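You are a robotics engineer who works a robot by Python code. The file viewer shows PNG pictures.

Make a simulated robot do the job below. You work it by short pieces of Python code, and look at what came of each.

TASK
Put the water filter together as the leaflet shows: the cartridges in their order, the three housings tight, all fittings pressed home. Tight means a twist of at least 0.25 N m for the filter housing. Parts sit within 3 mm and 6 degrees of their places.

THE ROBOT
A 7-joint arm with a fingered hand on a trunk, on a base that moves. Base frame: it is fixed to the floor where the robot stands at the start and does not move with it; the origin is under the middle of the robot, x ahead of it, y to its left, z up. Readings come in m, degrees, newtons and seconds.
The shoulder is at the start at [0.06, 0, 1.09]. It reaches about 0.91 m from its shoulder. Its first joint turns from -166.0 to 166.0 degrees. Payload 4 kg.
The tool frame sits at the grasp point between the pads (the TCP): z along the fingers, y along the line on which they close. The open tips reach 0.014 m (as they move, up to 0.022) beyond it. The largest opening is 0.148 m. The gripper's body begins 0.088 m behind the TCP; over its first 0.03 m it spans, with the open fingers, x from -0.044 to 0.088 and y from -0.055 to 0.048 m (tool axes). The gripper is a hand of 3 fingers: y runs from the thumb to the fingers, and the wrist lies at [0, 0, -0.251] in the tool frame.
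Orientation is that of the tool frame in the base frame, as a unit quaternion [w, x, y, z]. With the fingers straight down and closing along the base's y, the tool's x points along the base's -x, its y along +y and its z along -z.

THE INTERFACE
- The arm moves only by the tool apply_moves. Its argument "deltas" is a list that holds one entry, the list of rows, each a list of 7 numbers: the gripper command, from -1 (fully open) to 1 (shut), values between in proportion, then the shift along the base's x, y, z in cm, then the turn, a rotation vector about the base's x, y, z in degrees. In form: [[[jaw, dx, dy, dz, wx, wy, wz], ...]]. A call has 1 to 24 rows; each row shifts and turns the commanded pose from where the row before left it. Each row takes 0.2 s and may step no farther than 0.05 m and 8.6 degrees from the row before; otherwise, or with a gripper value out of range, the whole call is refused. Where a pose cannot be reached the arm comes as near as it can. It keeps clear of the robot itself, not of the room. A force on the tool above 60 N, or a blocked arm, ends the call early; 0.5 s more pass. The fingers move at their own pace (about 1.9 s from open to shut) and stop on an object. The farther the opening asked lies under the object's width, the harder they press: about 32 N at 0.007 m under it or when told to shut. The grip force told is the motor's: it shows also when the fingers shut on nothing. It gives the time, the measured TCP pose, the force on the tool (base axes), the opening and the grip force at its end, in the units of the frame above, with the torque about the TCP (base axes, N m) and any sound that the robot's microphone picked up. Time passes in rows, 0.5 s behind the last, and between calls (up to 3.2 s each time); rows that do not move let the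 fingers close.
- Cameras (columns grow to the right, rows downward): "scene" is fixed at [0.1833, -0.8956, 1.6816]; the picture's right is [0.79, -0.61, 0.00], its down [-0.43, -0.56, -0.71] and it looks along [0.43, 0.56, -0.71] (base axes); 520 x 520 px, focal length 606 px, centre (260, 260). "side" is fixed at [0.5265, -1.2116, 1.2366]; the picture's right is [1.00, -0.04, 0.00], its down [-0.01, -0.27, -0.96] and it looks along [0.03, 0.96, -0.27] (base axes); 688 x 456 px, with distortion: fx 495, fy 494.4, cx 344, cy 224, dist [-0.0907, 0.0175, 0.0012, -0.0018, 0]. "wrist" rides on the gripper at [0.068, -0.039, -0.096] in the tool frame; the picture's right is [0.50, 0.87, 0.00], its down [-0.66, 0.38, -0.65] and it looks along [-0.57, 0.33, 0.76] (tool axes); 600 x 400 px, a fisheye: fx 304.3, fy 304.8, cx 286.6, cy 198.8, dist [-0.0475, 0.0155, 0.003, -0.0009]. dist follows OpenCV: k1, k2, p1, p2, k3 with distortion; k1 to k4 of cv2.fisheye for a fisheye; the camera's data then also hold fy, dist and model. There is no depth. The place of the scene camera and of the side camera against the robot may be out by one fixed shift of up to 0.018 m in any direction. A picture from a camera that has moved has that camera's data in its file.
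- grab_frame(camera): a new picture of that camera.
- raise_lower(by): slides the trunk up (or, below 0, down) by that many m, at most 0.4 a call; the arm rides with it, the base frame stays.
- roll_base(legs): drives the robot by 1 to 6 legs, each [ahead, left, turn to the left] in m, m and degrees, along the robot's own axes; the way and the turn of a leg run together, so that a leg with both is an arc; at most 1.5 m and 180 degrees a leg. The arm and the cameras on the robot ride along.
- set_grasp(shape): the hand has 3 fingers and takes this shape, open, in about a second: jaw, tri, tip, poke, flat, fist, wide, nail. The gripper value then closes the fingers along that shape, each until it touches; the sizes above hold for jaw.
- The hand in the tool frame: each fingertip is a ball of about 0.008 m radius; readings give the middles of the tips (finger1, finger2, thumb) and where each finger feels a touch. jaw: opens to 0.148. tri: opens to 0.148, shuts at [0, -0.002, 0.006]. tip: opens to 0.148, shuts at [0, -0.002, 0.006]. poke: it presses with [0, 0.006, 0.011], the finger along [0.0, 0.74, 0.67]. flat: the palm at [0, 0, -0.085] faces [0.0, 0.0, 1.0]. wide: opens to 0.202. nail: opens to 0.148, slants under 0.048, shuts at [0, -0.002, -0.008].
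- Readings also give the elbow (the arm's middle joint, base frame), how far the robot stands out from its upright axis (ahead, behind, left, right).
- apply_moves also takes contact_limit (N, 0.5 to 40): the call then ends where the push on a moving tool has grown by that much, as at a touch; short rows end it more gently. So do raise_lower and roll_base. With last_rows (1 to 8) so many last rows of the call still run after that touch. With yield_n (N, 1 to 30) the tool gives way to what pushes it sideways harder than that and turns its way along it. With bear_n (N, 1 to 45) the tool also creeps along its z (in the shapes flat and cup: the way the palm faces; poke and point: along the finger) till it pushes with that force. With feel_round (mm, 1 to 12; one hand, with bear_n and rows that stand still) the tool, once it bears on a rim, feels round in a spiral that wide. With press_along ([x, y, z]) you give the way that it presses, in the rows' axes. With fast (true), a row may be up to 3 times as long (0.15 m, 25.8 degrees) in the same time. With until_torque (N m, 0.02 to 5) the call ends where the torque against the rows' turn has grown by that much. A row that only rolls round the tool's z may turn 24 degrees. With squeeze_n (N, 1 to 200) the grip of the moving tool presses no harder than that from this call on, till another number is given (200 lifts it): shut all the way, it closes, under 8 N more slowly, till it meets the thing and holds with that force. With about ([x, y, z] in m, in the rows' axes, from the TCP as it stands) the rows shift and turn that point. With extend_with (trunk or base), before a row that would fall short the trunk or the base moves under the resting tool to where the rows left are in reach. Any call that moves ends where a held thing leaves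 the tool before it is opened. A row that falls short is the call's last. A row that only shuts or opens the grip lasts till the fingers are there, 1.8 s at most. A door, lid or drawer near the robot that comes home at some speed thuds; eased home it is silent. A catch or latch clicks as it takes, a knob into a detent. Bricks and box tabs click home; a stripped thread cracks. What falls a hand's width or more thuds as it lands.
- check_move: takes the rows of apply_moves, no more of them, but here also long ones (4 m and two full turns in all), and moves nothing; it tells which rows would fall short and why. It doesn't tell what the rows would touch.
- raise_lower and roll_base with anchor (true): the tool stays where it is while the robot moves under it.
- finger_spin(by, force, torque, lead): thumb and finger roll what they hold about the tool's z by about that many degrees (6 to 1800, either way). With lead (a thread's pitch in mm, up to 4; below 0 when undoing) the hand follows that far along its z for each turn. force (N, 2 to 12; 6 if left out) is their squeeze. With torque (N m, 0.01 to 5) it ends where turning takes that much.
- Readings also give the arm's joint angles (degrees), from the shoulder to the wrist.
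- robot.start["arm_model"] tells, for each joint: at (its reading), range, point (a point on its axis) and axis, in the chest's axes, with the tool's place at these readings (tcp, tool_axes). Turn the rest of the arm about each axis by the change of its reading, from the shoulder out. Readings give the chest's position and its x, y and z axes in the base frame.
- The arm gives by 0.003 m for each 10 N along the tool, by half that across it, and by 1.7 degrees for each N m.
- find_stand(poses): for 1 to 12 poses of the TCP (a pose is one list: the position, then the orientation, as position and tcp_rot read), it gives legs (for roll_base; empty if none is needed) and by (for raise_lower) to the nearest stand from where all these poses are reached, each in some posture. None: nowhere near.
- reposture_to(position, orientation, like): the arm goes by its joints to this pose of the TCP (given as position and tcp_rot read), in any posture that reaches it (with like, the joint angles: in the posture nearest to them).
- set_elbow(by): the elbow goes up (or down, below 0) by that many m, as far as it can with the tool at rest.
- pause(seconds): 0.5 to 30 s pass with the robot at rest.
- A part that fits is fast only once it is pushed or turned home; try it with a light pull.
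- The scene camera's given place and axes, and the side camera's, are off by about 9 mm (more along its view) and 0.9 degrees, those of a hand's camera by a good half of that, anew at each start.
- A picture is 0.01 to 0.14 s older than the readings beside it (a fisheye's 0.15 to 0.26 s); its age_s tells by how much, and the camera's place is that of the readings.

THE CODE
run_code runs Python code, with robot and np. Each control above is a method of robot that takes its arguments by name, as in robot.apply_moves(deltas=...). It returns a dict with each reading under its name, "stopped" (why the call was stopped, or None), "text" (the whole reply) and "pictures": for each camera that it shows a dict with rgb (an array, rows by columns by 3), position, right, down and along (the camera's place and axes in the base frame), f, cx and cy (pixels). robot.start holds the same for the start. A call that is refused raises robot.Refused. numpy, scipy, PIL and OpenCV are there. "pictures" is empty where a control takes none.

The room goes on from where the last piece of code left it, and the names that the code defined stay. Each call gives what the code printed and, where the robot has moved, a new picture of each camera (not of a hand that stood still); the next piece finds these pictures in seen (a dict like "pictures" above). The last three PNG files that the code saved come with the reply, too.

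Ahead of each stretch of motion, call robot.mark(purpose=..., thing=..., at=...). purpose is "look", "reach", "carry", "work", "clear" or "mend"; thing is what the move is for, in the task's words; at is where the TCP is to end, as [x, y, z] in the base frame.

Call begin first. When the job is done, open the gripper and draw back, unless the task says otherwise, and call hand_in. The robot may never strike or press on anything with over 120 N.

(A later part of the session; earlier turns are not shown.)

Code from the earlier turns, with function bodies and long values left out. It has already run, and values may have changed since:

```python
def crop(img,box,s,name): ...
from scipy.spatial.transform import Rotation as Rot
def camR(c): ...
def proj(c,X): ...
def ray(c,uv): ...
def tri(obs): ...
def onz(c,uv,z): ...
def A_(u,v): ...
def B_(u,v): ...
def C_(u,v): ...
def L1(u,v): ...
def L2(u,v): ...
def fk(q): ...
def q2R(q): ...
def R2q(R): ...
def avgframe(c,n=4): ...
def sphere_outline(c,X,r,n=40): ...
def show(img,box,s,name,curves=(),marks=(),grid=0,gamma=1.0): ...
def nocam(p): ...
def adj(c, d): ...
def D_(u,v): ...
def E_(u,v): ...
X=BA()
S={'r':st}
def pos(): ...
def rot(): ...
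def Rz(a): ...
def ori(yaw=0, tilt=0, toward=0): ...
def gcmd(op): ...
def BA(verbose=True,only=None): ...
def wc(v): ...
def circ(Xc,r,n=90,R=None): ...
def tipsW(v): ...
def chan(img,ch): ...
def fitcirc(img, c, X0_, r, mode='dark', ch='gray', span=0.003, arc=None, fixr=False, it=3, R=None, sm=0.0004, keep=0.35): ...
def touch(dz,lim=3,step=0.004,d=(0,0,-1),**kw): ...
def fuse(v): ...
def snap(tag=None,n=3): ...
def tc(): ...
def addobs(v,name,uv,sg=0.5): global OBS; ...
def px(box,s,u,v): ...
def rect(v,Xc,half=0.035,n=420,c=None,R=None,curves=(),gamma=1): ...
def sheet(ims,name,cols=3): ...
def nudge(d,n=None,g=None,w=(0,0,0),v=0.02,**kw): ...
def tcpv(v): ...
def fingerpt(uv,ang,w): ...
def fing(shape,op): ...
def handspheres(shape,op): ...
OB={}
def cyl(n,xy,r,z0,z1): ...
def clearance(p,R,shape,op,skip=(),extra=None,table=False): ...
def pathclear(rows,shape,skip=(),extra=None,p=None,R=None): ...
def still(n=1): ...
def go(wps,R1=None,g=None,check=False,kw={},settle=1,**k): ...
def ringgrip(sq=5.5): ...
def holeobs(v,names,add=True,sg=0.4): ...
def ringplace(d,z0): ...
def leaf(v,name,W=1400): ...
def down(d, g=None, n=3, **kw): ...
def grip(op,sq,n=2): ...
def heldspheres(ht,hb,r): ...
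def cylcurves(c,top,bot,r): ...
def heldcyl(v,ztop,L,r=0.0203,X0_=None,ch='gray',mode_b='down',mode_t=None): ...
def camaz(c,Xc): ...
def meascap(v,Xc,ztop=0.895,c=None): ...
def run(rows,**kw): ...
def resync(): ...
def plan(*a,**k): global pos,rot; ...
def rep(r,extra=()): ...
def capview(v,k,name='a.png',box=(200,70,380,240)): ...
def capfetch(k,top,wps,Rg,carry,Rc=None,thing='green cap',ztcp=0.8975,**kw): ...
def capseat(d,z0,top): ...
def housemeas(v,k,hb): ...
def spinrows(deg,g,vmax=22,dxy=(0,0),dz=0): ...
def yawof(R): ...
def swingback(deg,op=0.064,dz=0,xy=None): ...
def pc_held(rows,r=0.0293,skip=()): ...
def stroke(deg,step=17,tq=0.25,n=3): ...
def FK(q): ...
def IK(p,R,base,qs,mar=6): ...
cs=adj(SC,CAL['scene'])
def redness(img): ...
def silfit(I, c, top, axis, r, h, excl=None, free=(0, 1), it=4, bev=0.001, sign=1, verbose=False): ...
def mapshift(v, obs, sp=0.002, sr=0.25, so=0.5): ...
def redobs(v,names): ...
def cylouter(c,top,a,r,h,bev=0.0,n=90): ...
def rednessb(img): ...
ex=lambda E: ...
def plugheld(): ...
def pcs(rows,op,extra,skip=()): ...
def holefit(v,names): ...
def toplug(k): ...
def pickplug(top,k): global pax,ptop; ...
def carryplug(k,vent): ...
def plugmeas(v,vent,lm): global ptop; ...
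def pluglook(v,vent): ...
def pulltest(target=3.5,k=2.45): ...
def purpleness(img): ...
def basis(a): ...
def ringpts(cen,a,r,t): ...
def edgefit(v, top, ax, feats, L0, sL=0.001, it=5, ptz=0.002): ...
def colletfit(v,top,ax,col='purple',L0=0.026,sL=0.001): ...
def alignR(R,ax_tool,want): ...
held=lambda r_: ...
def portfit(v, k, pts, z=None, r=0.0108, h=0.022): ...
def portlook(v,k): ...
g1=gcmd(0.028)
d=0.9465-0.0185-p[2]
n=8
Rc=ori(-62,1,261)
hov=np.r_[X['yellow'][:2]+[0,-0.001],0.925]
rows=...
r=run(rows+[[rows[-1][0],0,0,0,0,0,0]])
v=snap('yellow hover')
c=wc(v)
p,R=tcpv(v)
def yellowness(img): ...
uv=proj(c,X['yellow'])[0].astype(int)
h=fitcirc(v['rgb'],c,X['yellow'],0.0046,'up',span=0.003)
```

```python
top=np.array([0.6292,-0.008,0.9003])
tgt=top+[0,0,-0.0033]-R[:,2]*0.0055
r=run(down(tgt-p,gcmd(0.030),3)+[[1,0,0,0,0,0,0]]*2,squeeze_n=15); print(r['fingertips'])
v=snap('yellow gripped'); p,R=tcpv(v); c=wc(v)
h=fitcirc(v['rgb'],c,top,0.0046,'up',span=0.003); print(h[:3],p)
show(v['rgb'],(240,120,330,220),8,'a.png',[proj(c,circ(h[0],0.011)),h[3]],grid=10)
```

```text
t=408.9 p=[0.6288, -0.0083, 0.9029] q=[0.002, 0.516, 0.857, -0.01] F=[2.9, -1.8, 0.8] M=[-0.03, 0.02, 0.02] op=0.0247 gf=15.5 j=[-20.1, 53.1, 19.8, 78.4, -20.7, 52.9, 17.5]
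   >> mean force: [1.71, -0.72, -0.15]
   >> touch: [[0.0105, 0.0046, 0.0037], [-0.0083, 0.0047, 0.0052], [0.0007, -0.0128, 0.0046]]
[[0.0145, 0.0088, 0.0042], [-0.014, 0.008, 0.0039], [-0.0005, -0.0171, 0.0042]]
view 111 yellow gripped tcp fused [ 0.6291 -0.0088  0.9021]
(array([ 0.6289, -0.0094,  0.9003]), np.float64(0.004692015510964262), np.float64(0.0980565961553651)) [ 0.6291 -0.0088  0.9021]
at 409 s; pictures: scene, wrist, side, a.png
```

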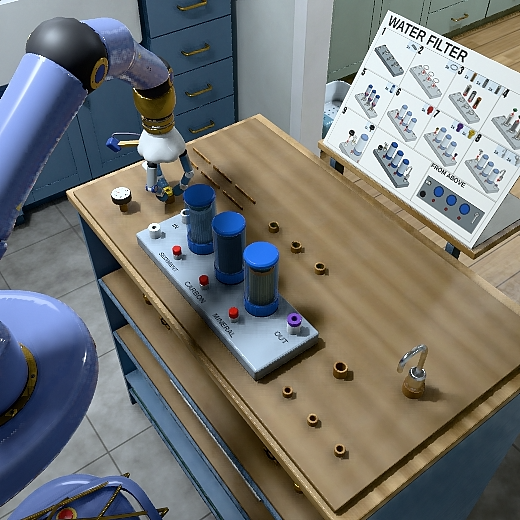

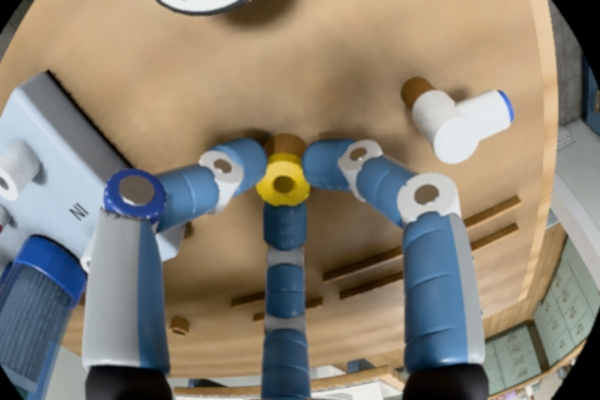

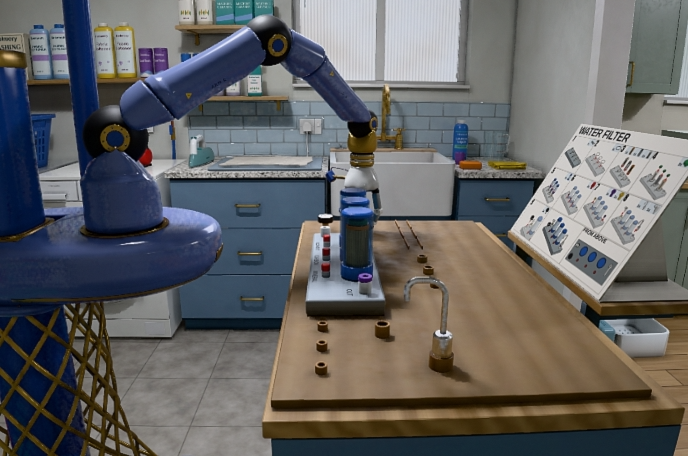

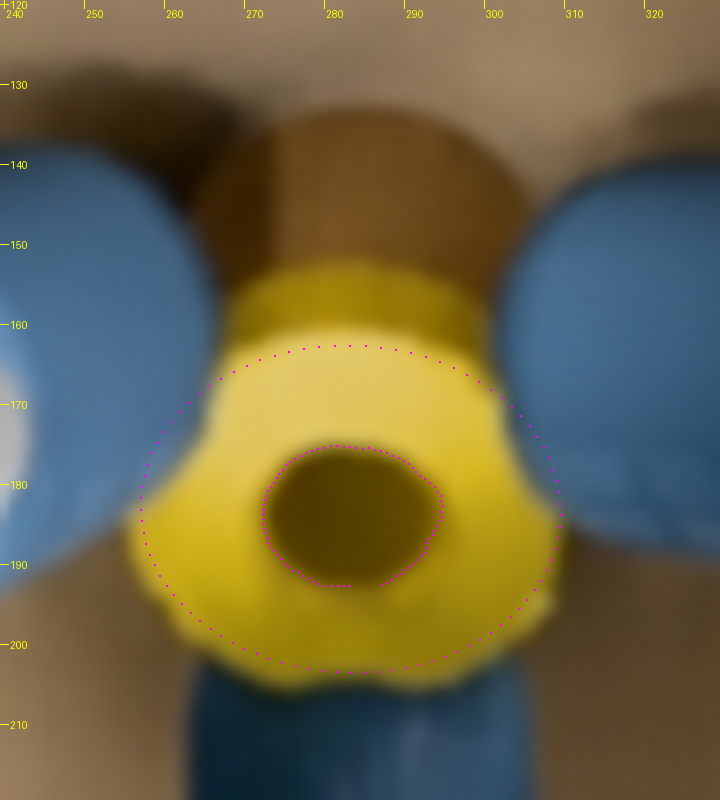

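```python
robot.mark(purpose='carry',thing='yellow collet',at=[*X['portIN'][:2],0.933])
OB.pop('yellow',None); cyl('hold_y',X['yellow'],0.011,0.872,0.893)
ptop=np.array([0,0,0.001]); pax=np.array([0,0,-1.]); PL=0.0256
resync(); p=pos(); Rc=ori(-66,1,261)
tgt=X['portIN']+[0,0,0.0075]-Rc@(ptop-pax*PL)
S['cp']=S['cp']+[0,0,0.012]
rows=[[1,0.05,-0.02,0.4,0,0,0],[1,0,0,0.8,0,0,0]]+plan([p+[0,0,0.045],[0.622,-0.04,0.969],tgt+[0.003,0.016,0.011],tgt],Rc,1)
S['cp']=S['cp']-[0,0,0.012]
print(len(rows),pcs(rows,0.02,held(0.007),skip=('hold_y',)))
r=run(rows+still(1)); print(r['fingertips'])
v=snap('yellow over IN'); p,R=tcpv(v); c=wc(v)
def colletfit2(v,top,ax,L0=0.0256,sL=0.001,rh=0.0115,rs=0.0069):
    I=v['rgb'].astype(float); g=I.mean(2); K=yellowness(v['rgb'])
    feats=[(0,rh,(-30,30),g,-1),(0,rh,(95,140),K,-1),(0,rh,(220,265),K,-1),(0,0.0046,(-70,70),g,1),('L',rs,(-70,70),K,-1)]
    return edgefit(v,top,ax,feats,L0,sL)
tp,a,L,U=colletfit2(v,p+R@ptop,R@pax); tip=tp-a*L; print('tip',tip,X['portIN'])
sc_=avgframe('scene',8); uv2=proj(cs,X['portIN'])[0].astype(int)
a_=show(v['rgb'],(245,100,325,215),8,None,U+[proj(c,circ(X['portIN'],0.0072)),proj(c,circ(X['portIN'],0.0108)),proj(c,circ(X['portIN']-[0,0,0.022],0.0108))],grid=10,gamma=0.8)
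c_=show(sc_['rgb'],(uv2[0]-20,uv2[1]-30,uv2[0]+20,uv2[1]+20),18,None,[proj(cs,circ(X['portIN'],0.011))],gamma=0.7,grid=10)
sheet([a_,c_],'a.png',2)
```

```text
8 (0.0073, 'portIN', 'held', 7)
t=410.9 p=[0.6074, -0.1136, 0.9565] q=[0.005, 0.544, 0.839, -0.004] F=[0.4, -0.5, 0.3] M=[0.0, -0.01, 0.04] op=0.0243 gf=15.6 j=[-8.4, 37.4, 19.9, 97.4, -17.1, 48.3, 11.9]
   >> touch: [[0.0098, 0.0035, 0.0035], [-0.0078, 0.005, 0.0045], [0.0009, -0.0119, 0.0033]]
[[0.0145, 0.0088, 0.0042], [-0.0125, 0.0086, 0.0047], [-0.0005, -0.0171, 0.0042]]
view 112 yellow over IN tcp fused [ 0.6077 -0.1135  0.9563]
top [ 0.6053 -0.1121  0.9582] axis [-0.0639  0.0512  0.9966] tilt [-2.2 -3.4] L 0.0266 res 0.33
tip [ 0.607  -0.1135  0.9317] [ 0.6079 -0.1132  0.9238]
at 411 s; pictures: scene, wrist, side, a.png
```

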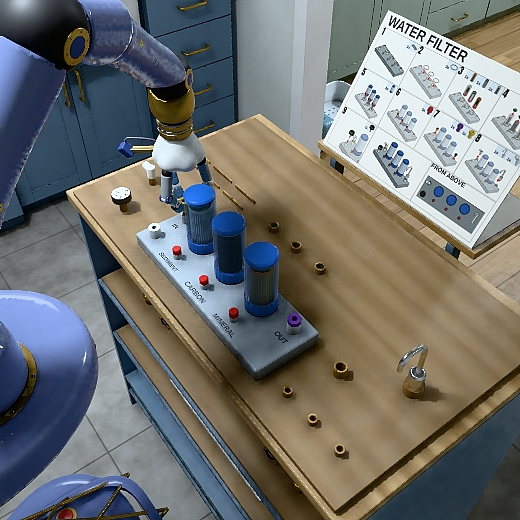

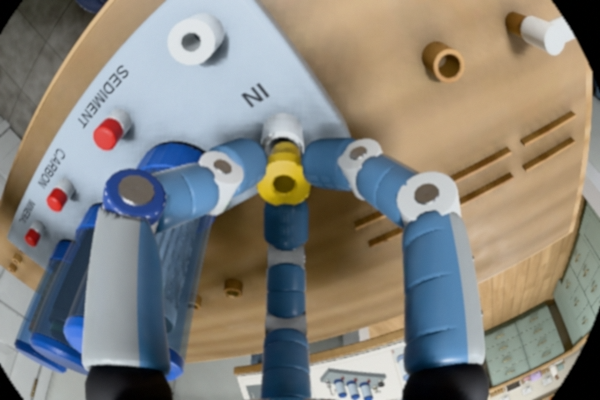

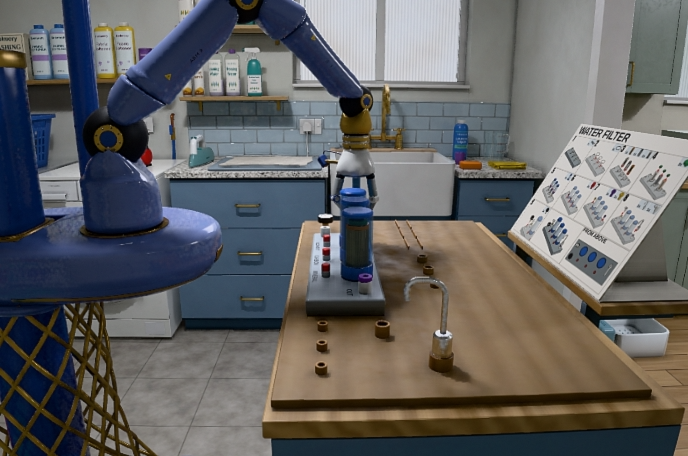

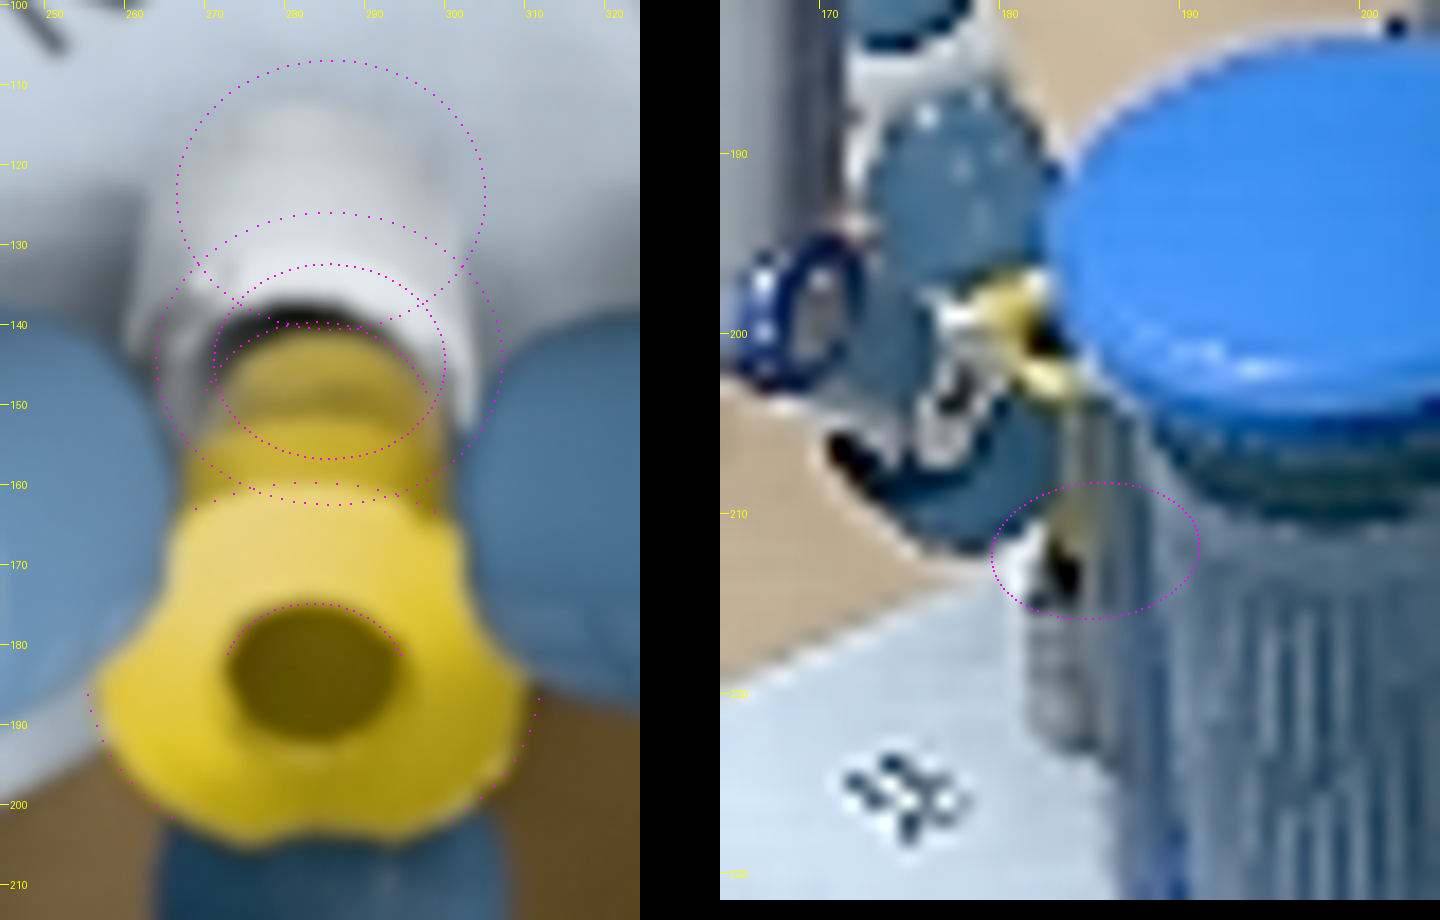

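```python
for rh in(0.011,0.0113):
    tp,a,L,U=colletfit2(v,p+R@np.array([0,0,0.0005]),R@pax,L0=0.0256,sL=0.0004,rh=rh); print(tp-a*L)
OFF=np.array([0,0,0.0003])
H=portfit(v,'portIN',[(260.2,143),(262.3,130),(264,122),(270,115),(281,111.8),(293,115),(301,126),(304,150)])
print(holefit(v,['portG']))
h=fitcirc(v['rgb'],c,H,0.0074,'up',span=0.0012,fixr=True,arc=[(camaz(c,p)-60,camaz(c,p)+60)]); print(H,h[:3])
tip=tp-a*L
want=np.array([0.003,0.022,1]); want/=np.linalg.norm(want)
ptop=R.T@(tp-p); pax=R.T@a; PL=L
Rn=alignR(R,pax,want); print(Rn[:,2],np.degrees(Rot.from_matrix(Rn@R.T).as_rotvec()))
pn=H+[0,0,0.003]-Rn@(ptop-pax*PL); print(pn-p)
print(clearance(pn-[0,0,0.0225],Rn,'tip',0.022,skip=('portIN',)),clearance(pn-[0,0,0.0205],Rn,'tip',0.03,skip=('portIN',)))
```

```text
top [ 0.6029 -0.1104  0.962 ] axis [-0.0728  0.0603  0.9955] tilt [-2.7 -3.9] L 0.0257 res 0.3
[ 0.6047 -0.1119  0.9364]
top [ 0.604  -0.1112  0.9601] axis [-0.0609  0.0512  0.9968] tilt [-2.2 -3.2] L 0.0257 res 0.29
[ 0.6056 -0.1125  0.9345]
[ 1.0904 -3.4061 10.9687] [-0.2  0.  -0.1 -0.3  0.   0.3  0.3 -0.8  0.5]
portG [ 1.4 -3.2  0. ] 0.2
{'portG': array([ 0.539 , -0.1147,  0.9237])}
[ 0.609  -0.1166  0.9241] (array([ 0.6089, -0.116 ,  0.9241]), 0.0074, np.float64(0.09905826496676247))
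[-0.0595  0.0167 -0.9981] [ 1.6772  3.661  -0.0856]
[ 0.0048 -0.0047 -0.0076]
[(-0.0047, 'H1', 'body'), (0.008, 'plate', 'f22'), (0.0222, 'H1r', 'th2')] [(-0.0047, 'H1', 'body'), (0.0098, 'plate', 'f22'), (0.0215, 'H1r', 'th2')]
at 411 s; pictures: none, as the robot has not moved
```

```python
I=v['rgb'].astype(float); g=I.mean(2); K=yellowness(v['rgb']); rh=0.0116
feats=[(0,rh,(-30,30),g,-1),(0,rh,(95,140),K,-1),(0,rh,(220,265),K,-1),(0,0.0046,(-70,70),g,1),('L',0.007,(-70,70),K,-1)]
tp,a,L,U=edgefit(v,p+R@np.array([0,0,0.0007]),np.array([-0.05,0.04,1]),feats,0.0256,0.0003,ptz=0.0001)
H=np.array([0.609,-0.1162,0.9241]); print(tp-a*L,H-(tp-a*L))
ptop=R.T@(tp-p); pax=R.T@a; PL=L; print(ptop,pax)
w=np.array([0.5,3.0,0]); Rn=Rot.from_rotvec(np.radians(w)).as_matrix()@R; print(Rn[:,2],Rn@pax)
pn=H+[0,0,0.003]-Rn@(ptop-pax*PL); print(pn-p)
sh=H-X['portIN']
print(clearance(pn-sh-[0,0,0.0215],Rn,'tip',0.022,skip=('portIN',)))
```

```text
top [ 0.6067 -0.1133  0.9556] axis [-0.0438  0.0352  1.0005] tilt [0.3 0.4] L 0.0257 res 0.22
[ 0.6078 -0.1142  0.9299] [ 0.0012 -0.002  -0.0058]
[ 0.0006 -0.0008  0.0007] [ 0.0367 -0.0267 -1.001 ]
[-0.0479 -0.0039 -0.9988] [0.0087 0.0264 1.0017]
[ 0.0026 -0.0022 -0.0028]
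[(0.0018, 'H1', 'body'), (0.0139, 'plate', 'f22'), (0.0289, 'H1r', 'th2')]
at 411 s; pictures: none, as the robot has not moved
```

```python
z0=p[2]
r=run([[1,0.14,-0.13,-0.1,0.2,1.5,0],[1,0.09,-0.08,-0.15,0.1,1.0,0]]+[[1,0,0,-0.3,0,0,0]]*9,contact_limit=5)
v=snap('yellow touch'); p,R=tcpv(v); print('went down',z0-p[2], r['fingertips'])
show(v['rgb'],(245,115,325,215),8,'a.png',grid=10)
```

```text
t=413.8 p=[0.6104, -0.1156, 0.9325] q=[-0.016, 0.544, 0.839, -0.016] F=[-0.1, -0.3, 1.9] M=[0.0, 0.01, 0.03] op=0.025 gf=15.1 j=[-7.9, 41.6, 19.8, 94.7, -16.5, 49.1, 10.4]
   >> touch: [[0.0089, 0.0035, 0.0048], [-0.0079, 0.0032, 0.0043], [0.0008, -0.0123, 0.0038]]
   >> stopped in row 11: the force on the tool changed by as much as was asked; the commanded pose now lies on the row's line, as far along as the tool got
view 113 yellow touch tcp fused [ 0.6109 -0.1155  0.9324]
went down 0.023886197929901876 [[0.0145, 0.0088, 0.0042], [-0.0129, 0.0067, 0.003], [-0.0001, -0.0179, 0.0044]]
at 414 s; pictures: scene, wrist, side, a.png
```

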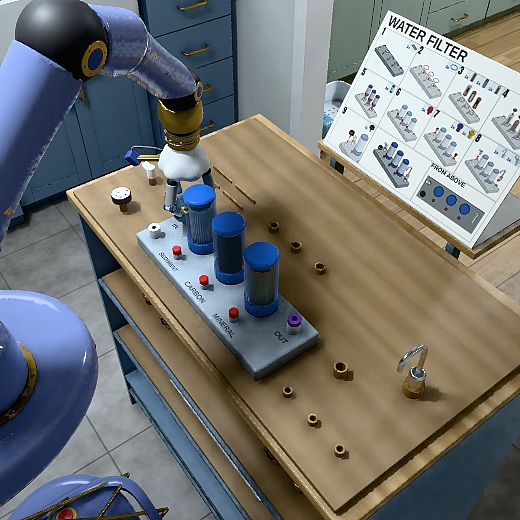

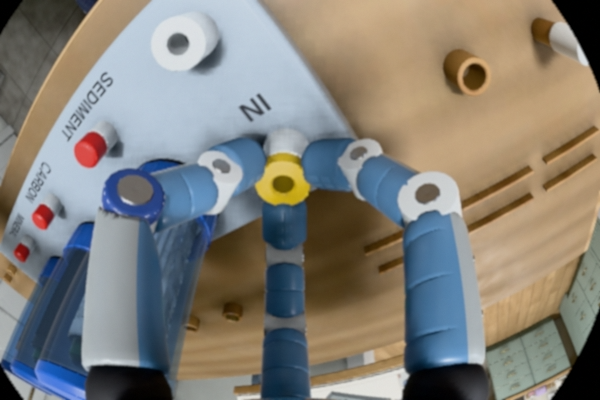

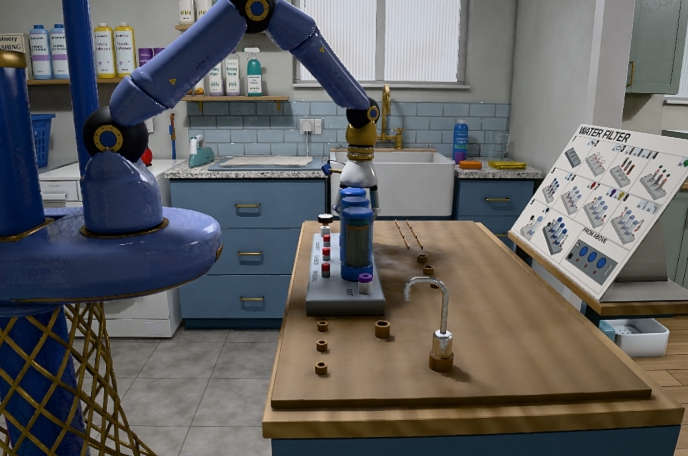

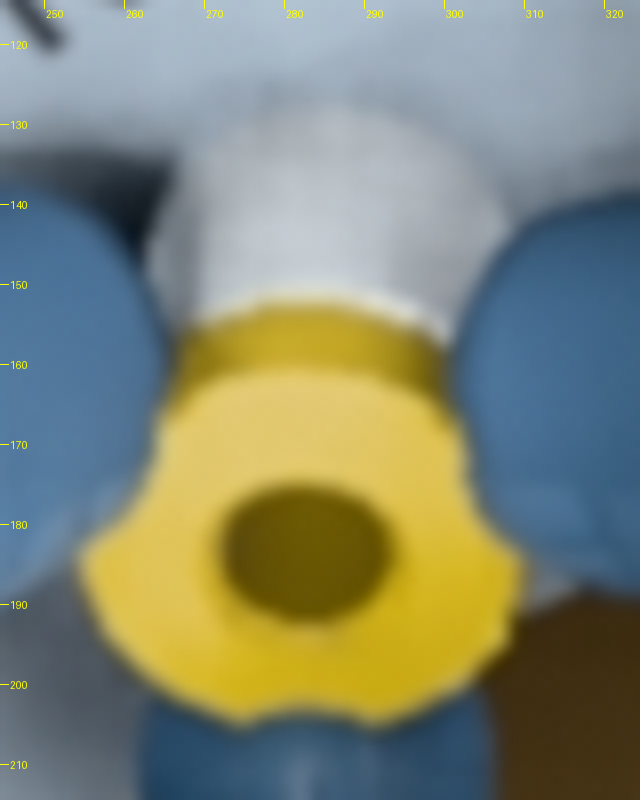

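```python
robot.mark(purpose='work',thing='yellow collet',at=[0.611,-0.115,0.93])
r=run([[1,0.03,0.04,-0.15,0,0,0]]*2+[[1,0,0,-0.17,0,0,0]]*3+still(2)); print(r['fingertips'])
v=snap('yellow press')
show(v['rgb'],(245,115,325,215),8,'a.png',grid=10)
```

```text
t=415.2 p=[0.6113, -0.1145, 0.9276] q=[-0.016, 0.544, 0.839, -0.014] F=[0.8, 0.2, 8.8] M=[-0.01, 0.05, -0.02] op=0.0247 gf=15.0 j=[-8.1, 42.2, 19.6, 94.7, -16.7, 48.4, 10.5]
   >> mean force: [0.03, -0.2, 9.42]
   >> touch: [[0.0098, 0.004, 0.0039], [-0.0084, 0.0038, 0.0026], [0.0002, -0.0141, 0.0043]]
[[0.0118, 0.0072, 0.0032], [-0.0111, 0.0053, 0.0025], [-0.0007, -0.0161, 0.0039]]
view 114 yellow press tcp fused [ 0.6108 -0.1143  0.927 ]
at 415 s; pictures: scene, wrist, side, a.png
```

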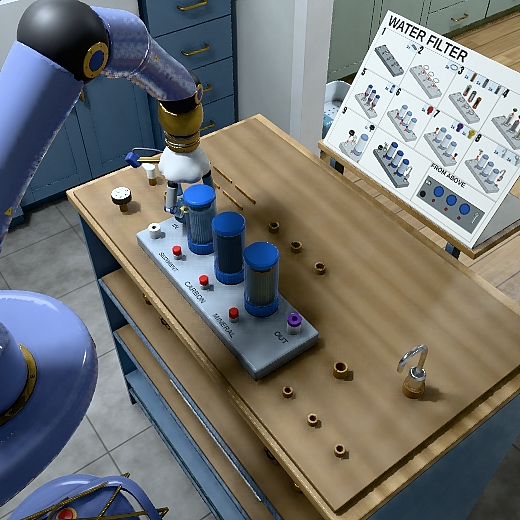

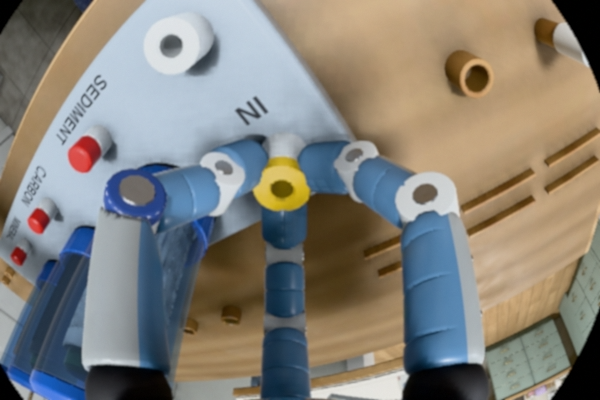

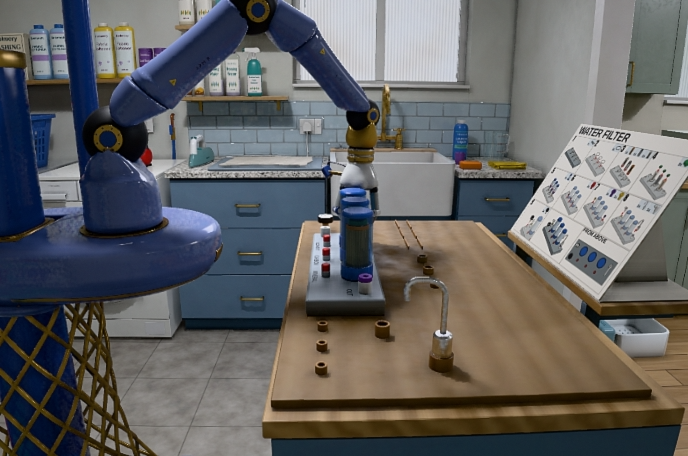

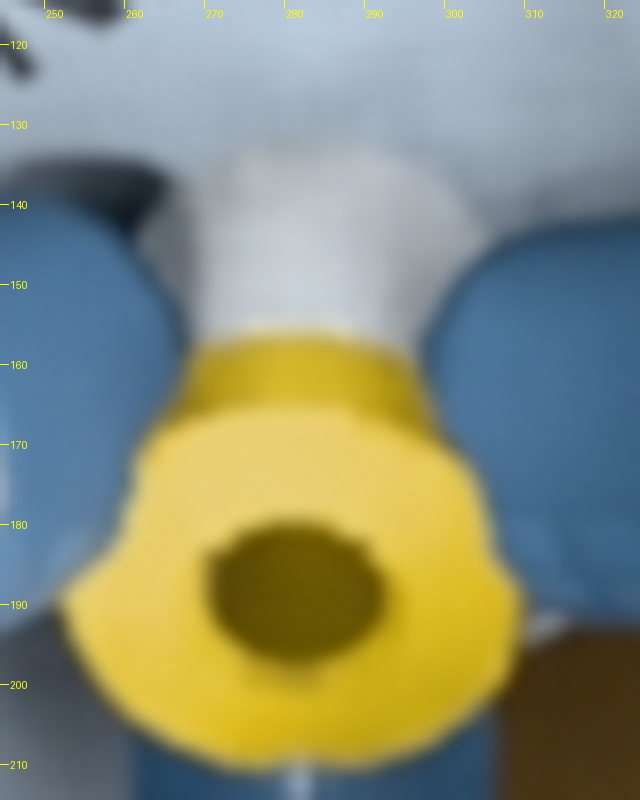

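```python
g1=gcmd(0.030)
r=run([[1,0,0,0.4,0,0,0],[g1,0,0,0,0,0,0],[g1,0,0,1.0,-0.2,-1.3,0],[g1,-0.1,0,1.1,-0.2,-1.2,0],[1,0,0,0,0,0,0]],squeeze_n=20); resync(); p=pos()
va=snap('yellow before firm'); c=wc(va); p,R=tcpv(va)
print(holefit(va,['portG']))
show(va['rgb'],(245,100,325,200),8,'a.png',[proj(c,circ(np.r_[p[:2],0.924],0.011))],grid=10)
```

```text
t=417.5 p=[0.6102, -0.1137, 0.9482] q=[0.005, 0.544, 0.839, -0.007] F=[0.8, -0.8, 2.0] M=[0.0, 0.02, 0.01] op=0.0128 gf=16.4 j=[-8.8, 38.2, 19.2, 97.0, -17.2, 48.0, 11.8]
   >> touch: [[0.0109, 0.0053, 0.0068], [-0.0075, 0.0048, 0.0061], [0.0004, -0.012, 0.0067]]
view 115 yellow before firm tcp fused [ 0.6097 -0.1139  0.9483]
portG [1.6 0.4 0. ] 0.1
{'portG': array([ 0.5393, -0.1112,  0.9237])}
at 417 s; pictures: scene, wrist, side, a.png
```

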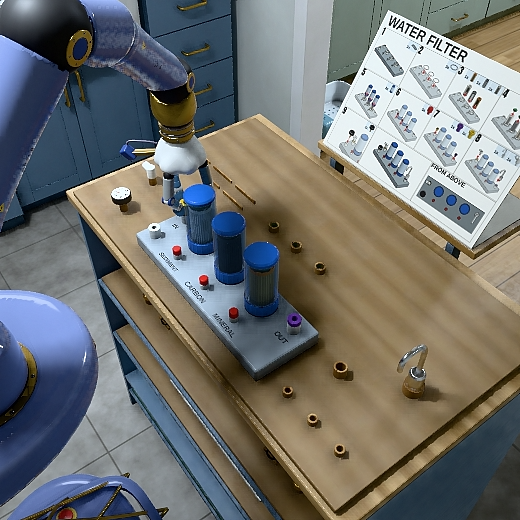

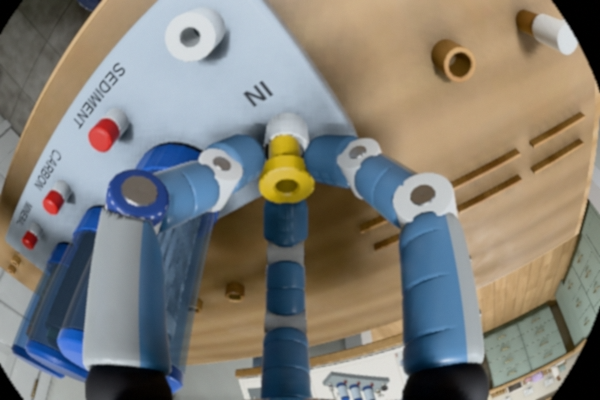

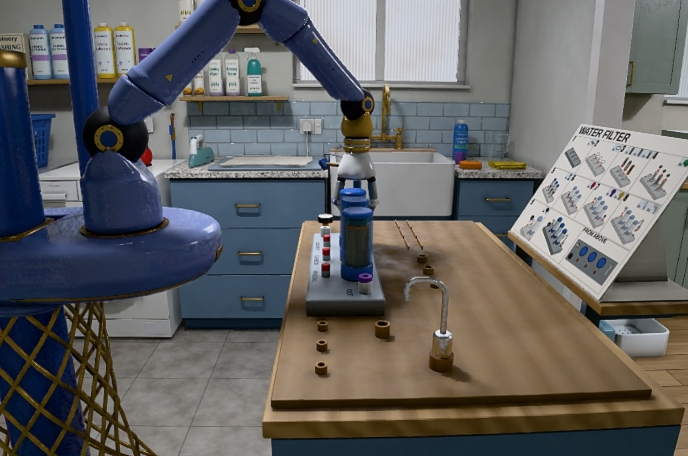

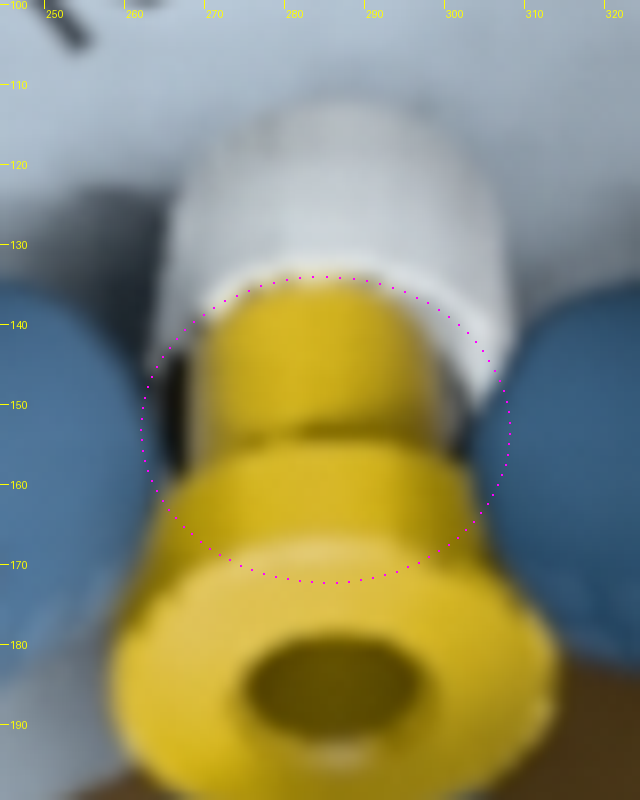

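```python
v=va; I=v['rgb'].astype(float); g=I.mean(2); K=yellowness(v['rgb']); rh=0.0116; print(S['r']['fingertips'],p)
feats=[(0,rh,(-30,30),g,-1),(0,rh,(80,140),K,-1),(0,rh,(220,280),K,-1),(0,0.0046,(-70,70),g,1),('L',0.007,(-60,60),K,-1),(0.008,0.011,(50,90),K,-1),(0.008,0.011,(-90,-50),K,-1)]
az=np.radians(camaz(c,p)); 
for t0 in(8,14):
    ax=np.array([-np.cos(az)*np.sin(np.radians(t0)),-np.sin(az)*np.sin(np.radians(t0)),np.cos(np.radians(t0))])
    tp,a,L,U=edgefit(v,p+R@np.array([0,0,0.001]),ax,feats,0.0256,0.0003,ptz=0.002); print('tip',tp-a*L,np.degrees(np.arccos(a[2])))
H=portfit(v,'portIN',[(263.5,143),(265.5,128),(268,120),(276,114),(287,111.8),(298,115),(306,125),(308.5,140)]); print(H)
sc_=avgframe('scene',10); uv2=proj(cs,X['portIN'])[0].astype(int)
a_=show(v['rgb'],(240,100,330,220),7,None,U+[proj(c,circ(H,0.0072)),proj(c,circ(H,0.0108))],grid=10,gamma=1.3)
c_=show(sc_['rgb'],(uv2[0]-20,uv2[1]-28,uv2[0]+20,uv2[1]+18),18,None,[proj(cs,circ(X['portIN'],0.011))],gamma=0.9,grid=10)
sheet([a_,c_],'a.png',2)
```

```text
[[0.015, 0.0081, 0.0064], [-0.0131, 0.0082, 0.0079], [0.0006, -0.0175, 0.0067]] [ 0.6097 -0.1139  0.9483]
top [ 0.6109 -0.114   0.9467] axis [ 0.149  -0.0352  0.9882] tilt [-2.8  2.2] L 0.0256 res 0.21
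tip [ 0.6071 -0.1131  0.9214] 8.805382024464734
top [ 0.6108 -0.1138  0.9472] axis [ 0.1469 -0.0321  0.9886] tilt [-6.6 -2.8] L 0.0256 res 0.29
tip [ 0.607  -0.113   0.9218] 8.647919937535477
[ 1.1875  0.0842 10.9992] [-0.1 -0.1 -0.5  0.1  0.2  0.1  0.1 -0.7  0.6]
[ 0.6091 -0.1131  0.9241]
at 417 s; pictures: a.png
```

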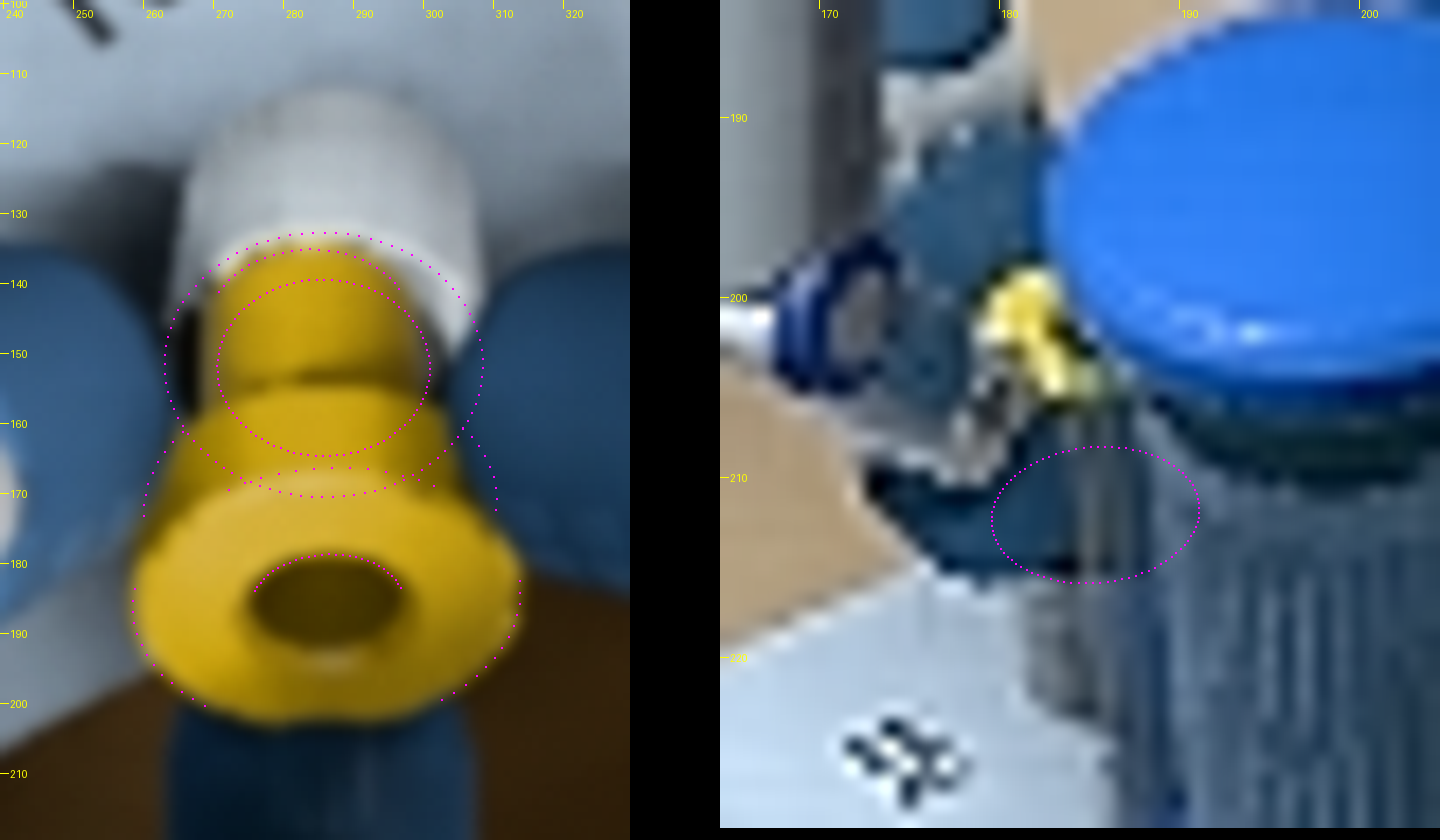

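```python
robot.mark(purpose='mend',thing='yellow collet',at=[0.609,-0.113,0.932])
tp=np.array([0.6106,-0.1138,0.9475]); a=np.array([0.148,-0.034,0.988]); a/=np.linalg.norm(a)
ptop=R.T@(tp-p); pax=R.T@a; PL=0.0256
Rn=alignR(R,pax,np.array([0,0,1.])); w=np.degrees(Rot.from_matrix(Rn@R.T).as_rotvec())
pn=H+[0,0,0.0035]-Rn@(ptop-pax*PL); d=pn-p; print(w,d)
print(clearance(pn-(H-X['portIN'])-[0,0,0.021],Rn,'tip',0.022,skip=('portIN',)))
rows=[[1,0,0,0.35,0,0,0]]+[[1,d[0]*100*f,d[1]*100*f,(d[2]*100-0.35)*f,*(w*f)] for f in(0.3,0.4,0.3)]
rows=[[float(a_) for a_ in r_] for r_ in rows]
r=run(rows+still(1)); print(r['fingertips'])
v=snap('yellow re-hover'); p,R=tcpv(v); c=wc(v)
I=v['rgb'].astype(float); g=I.mean(2); K=yellowness(v['rgb'])
feats=[(0,rh,(-30,30),g,-1),(0,rh,(80,140),K,-1),(0,rh,(220,280),K,-1),(0,0.0046,(-70,70),g,1),('L',0.007,(-60,60),K,-1),(0.008,0.011,(50,90),K,-1),(0.008,0.011,(-90,-50),K,-1)]
tp,a,L,U=edgefit(v,p+R@ptop,R@pax,feats,0.0256,0.0003,ptz=0.0003); print('tip',tp-a*L)
o=holefit(v,['portG']); H2=X['portIN']+(o['portG']-X['portG'])*[1,1,0]+[-0.0003,0,0.0003]; print(H2)
show(v['rgb'],(240,100,330,220),8,'a.png',U+[proj(c,circ(H2,0.0072)),proj(c,circ(H2,0.0108)),proj(c,circ(H2-[0,0,0.022],0.0108))],grid=10,gamma=1.3)
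```

```text
[-1.9564 -8.5161  0.    ] [-0.0016  0.0007  0.0056]
[(0.0043, 'H1', 'body'), (0.0134, 'plate', 'th2'), (0.0251, 'portG', 'th2')]
t=418.7 p=[0.6082, -0.1159, 0.9548] q=[0.074, 0.542, 0.837, 0.02] F=[0.0, 0.1, -0.7] M=[0.0, 0.01, 0.01] op=0.0177 gf=14.2 j=[-13.9, 33.4, 15.1, 104.3, -22.9, 39.2, 19.5]
   >> touch: [[0.011, 0.0049, 0.0056], [-0.007, 0.0036, 0.0057], [0.001, -0.0121, 0.0057]]
[[0.0132, 0.0078, 0.0057], [-0.0103, 0.0052, 0.0048], [0.0007, -0.017, 0.0051]]
view 116 yellow re-hover tcp fused [ 0.6086 -0.115   0.9552]
top [ 0.6084 -0.1143  0.9545] axis [-0.0466  0.0109  0.9989] tilt [-0.9 -3. ] L 0.0256 res 0.3
tip [ 0.6096 -0.1145  0.9289]
portG [ 1.7 -2.   0. ] 0.18
[ 0.6093 -0.1152  0.9241]
at 419 s; pictures: scene, wrist, side, a.png
```

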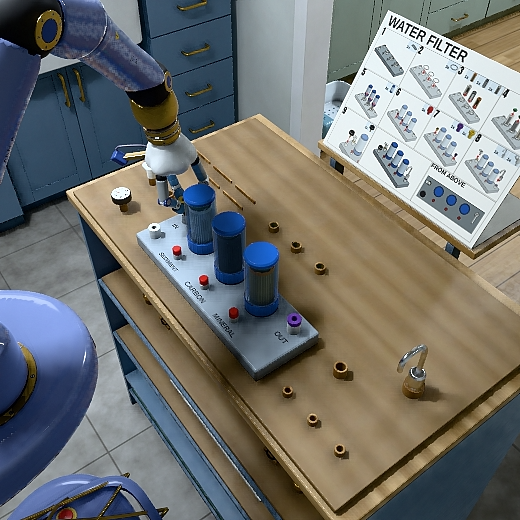

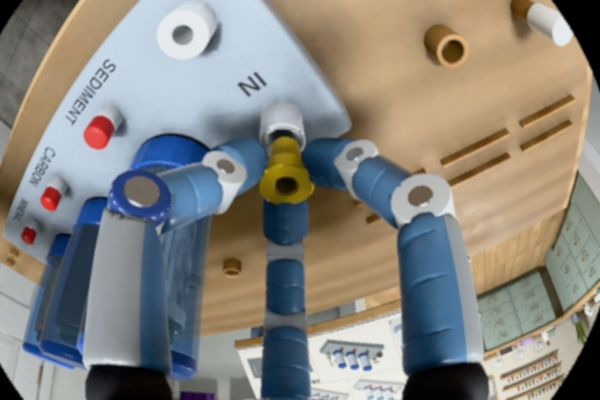

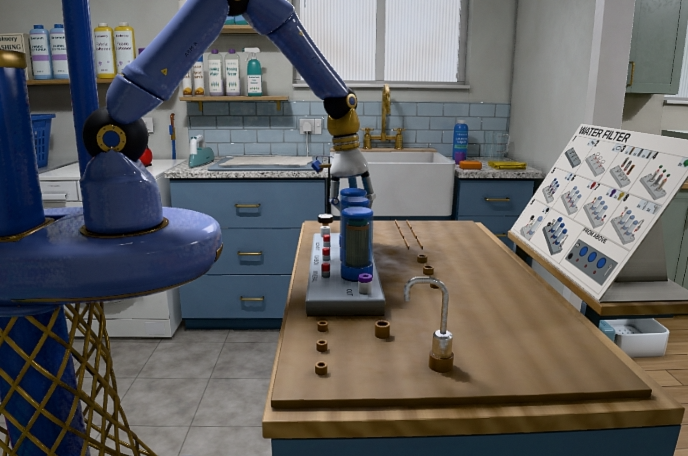

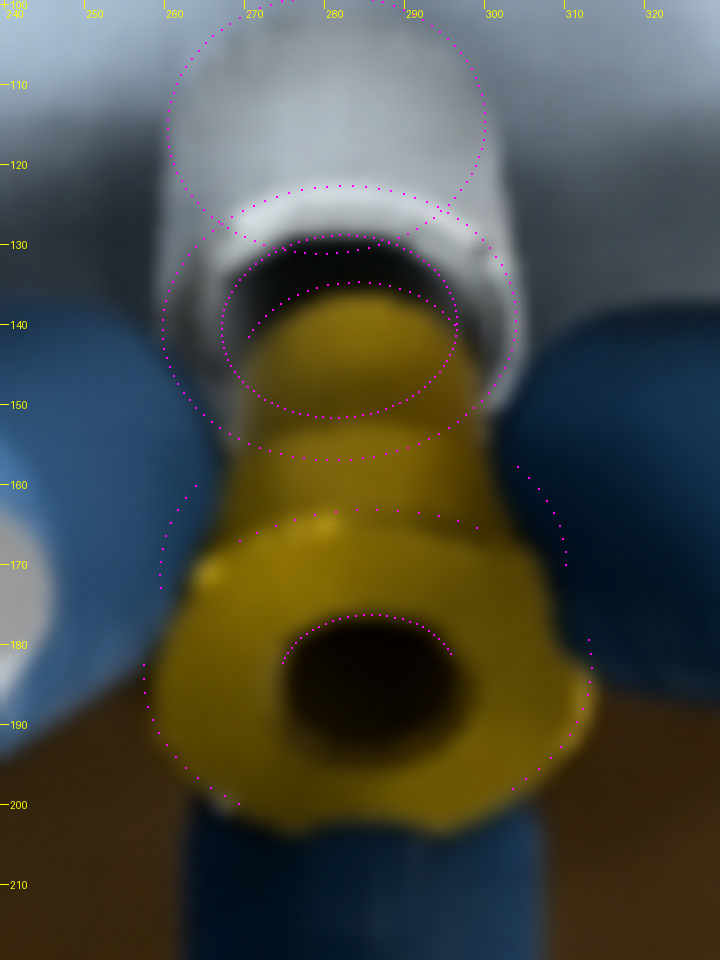

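```python
z0=p[2]
r=run([[1,0,-0.02,-0.1,0.2,1.4,0],[1,0,0,-0.15,0.1,0.9,0]]+[[1,0,0,-0.3,0,0,0]]*9,contact_limit=5)
v=snap('yellow touch2'); p,R=tcpv(v); print('went down',z0-p[2], r['fingertips'])
if z0-p[2]>0.019:
    g1=gcmd(0.038); r=run([[g1,0,0,0,0,0,0]]*2); print(r['fingertips'])
    vb=snap('yellow released')
    sheet([show(vv['rgb'],(235,110,335,220),7,None,grid=10) for vv in(v,vb)],'a.png',2)
```

```text
t=421.4 p=[0.6083, -0.1157, 0.9316] q=[0.059, 0.543, 0.837, 0.009] F=[2.3, -1.6, 1.5] M=[0.0, -0.02, 0.02] op=0.0185 gf=20.0 j=[-13.9, 37.0, 14.8, 103.0, -22.7, 38.7, 18.9]
   >> touch: [[0.0112, 0.0062, 0.005], [-0.0078, 0.0047, 0.0046], [0.0008, -0.0122, 0.0053]]
   >> stopped in row 11: the force on the tool changed by as much as was asked; the commanded pose now lies on the row's line, as far along as the tool got
view 117 yellow touch2 tcp fused [ 0.6086 -0.1154  0.9307]
went down 0.024465822093315936 [[0.0134, 0.0077, 0.0046], [-0.0113, 0.0067, 0.0053], [0.0003, -0.016, 0.005]]
t=422.8 p=[0.6074, -0.1135, 0.9315] q=[0.058, 0.543, 0.837, 0.009] F=[0.1, -0.8, 0.2] M=[0.01, -0.01, 0.01] op=0.0373 gf=0.1 j=[-13.9, 37.0, 14.8, 103.0, -22.7, 38.7, 18.9]
   >> mean force: [0.92, -0.7, 0.71]
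[[0.0245, 0.0139, 0.005], [-0.0231, 0.0137, 0.0059], [0.0005, -0.0252, 0.0051]]
view 118 yellow released tcp fused [ 0.6075 -0.1132  0.9311]
at 423 s; pictures: scene, wrist, side, a.png
```

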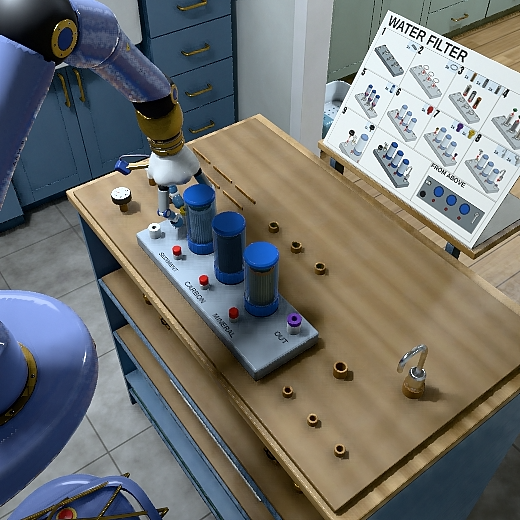

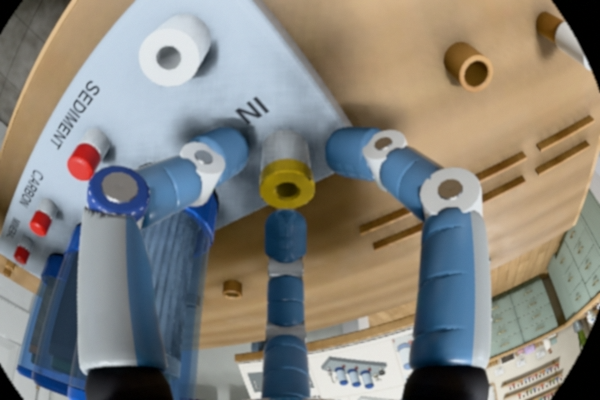

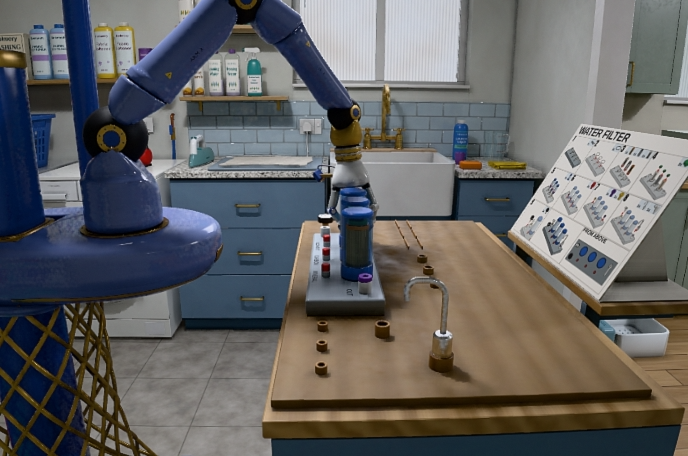

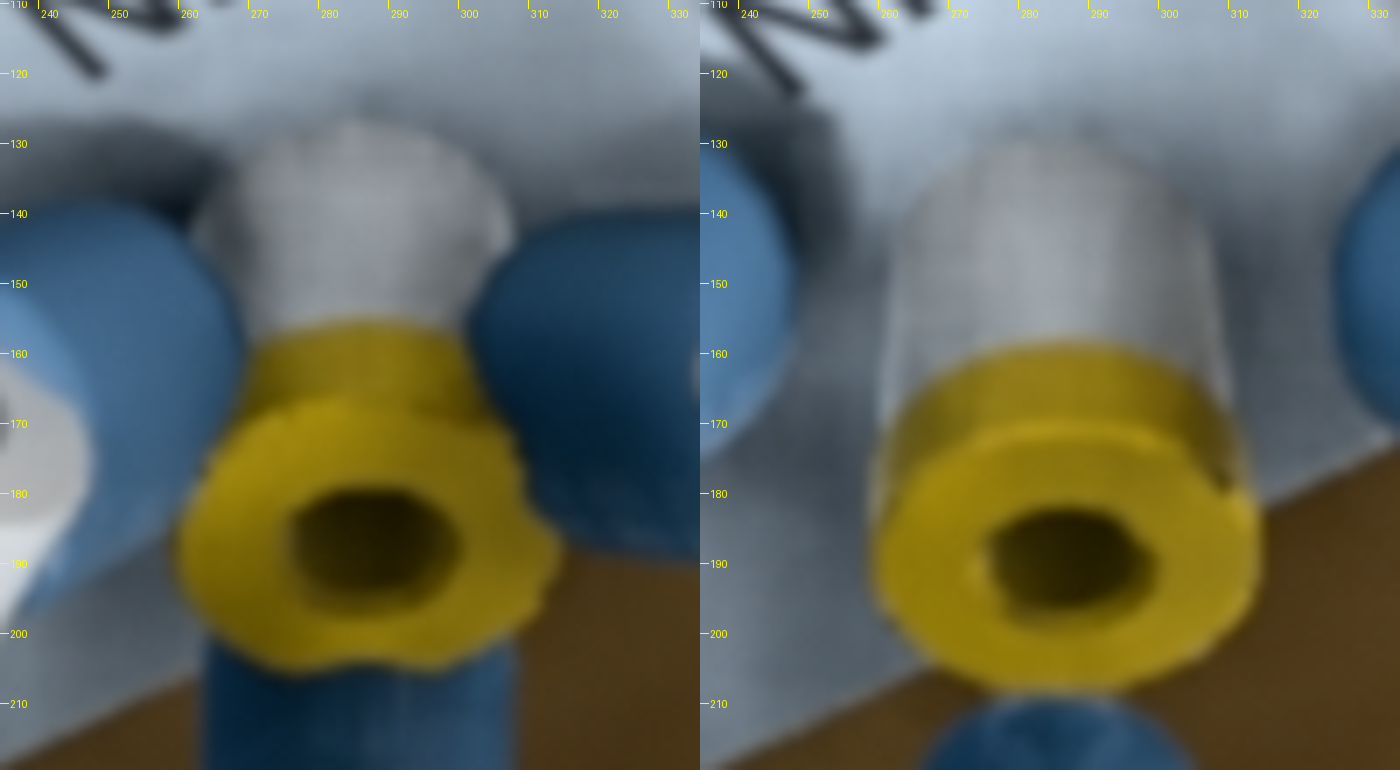

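```python
c=wc(vb); p,R=tcpv(vb); ct=onz(c,(287.3,190.3),0.9322); print(ct,p)
robot.mark(purpose='work',thing='yellow collet',at=[float(ct[0]),float(ct[1]),0.945])
dx=(ct[:2]-p[:2]+[-0.0006,0])*100
r=run([[g1,0,0,0.8,0,0.5,0],[g1,0,0,1.0,0,2,0],[gcmd(0.02),float(dx[0]),float(dx[1]),0.4,0.2,2,0],[1,0,0,0,0,0,0]],squeeze_n=20); resync(); p=pos()
d=0.9465-0.0105-p[2]
r=run([[1,0,0,float(d*100/5),0,0,0]]*5+still(2),contact_limit=34); print(r['fingertips'])
v=snap('yellow firm'); show(v['rgb'],(235,100,335,220),7,'a.png',grid=10)
```

```text
[ 0.609  -0.1128  0.9322] [ 0.6075 -0.1132  0.9311]
t=425.1 p=[0.6096, -0.114, 0.953] q=[0.024, 0.543, 0.839, -0.007] F=[0.1, -0.3, 0.6] M=[-0.02, 0.0, 0.06] op=0.0002 gf=19.8 j=[-10.6, 36.9, 17.9, 98.4, -18.5, 46.8, 13.6]
t=426.6 p=[0.6087, -0.1137, 0.9465] q=[0.025, 0.542, 0.84, -0.009] F=[-0.1, -2.2, 25.9] M=[0.05, 0.0, 0.01] op=0.0002 gf=20.0 j=[-11.3, 38.0, 17.4, 98.0, -19.0, 46.3, 14.1]
   >> mean force: [-1.18, -1.7, 25.67]
[[0.0052, 0.0036, 0.0066], [-0.0051, 0.003, 0.006], [0.0, -0.0054, 0.0053]]
view 119 yellow firm tcp fused [ 0.6085 -0.1137  0.9466]
at 427 s; pictures: scene, wrist, side, a.png
```

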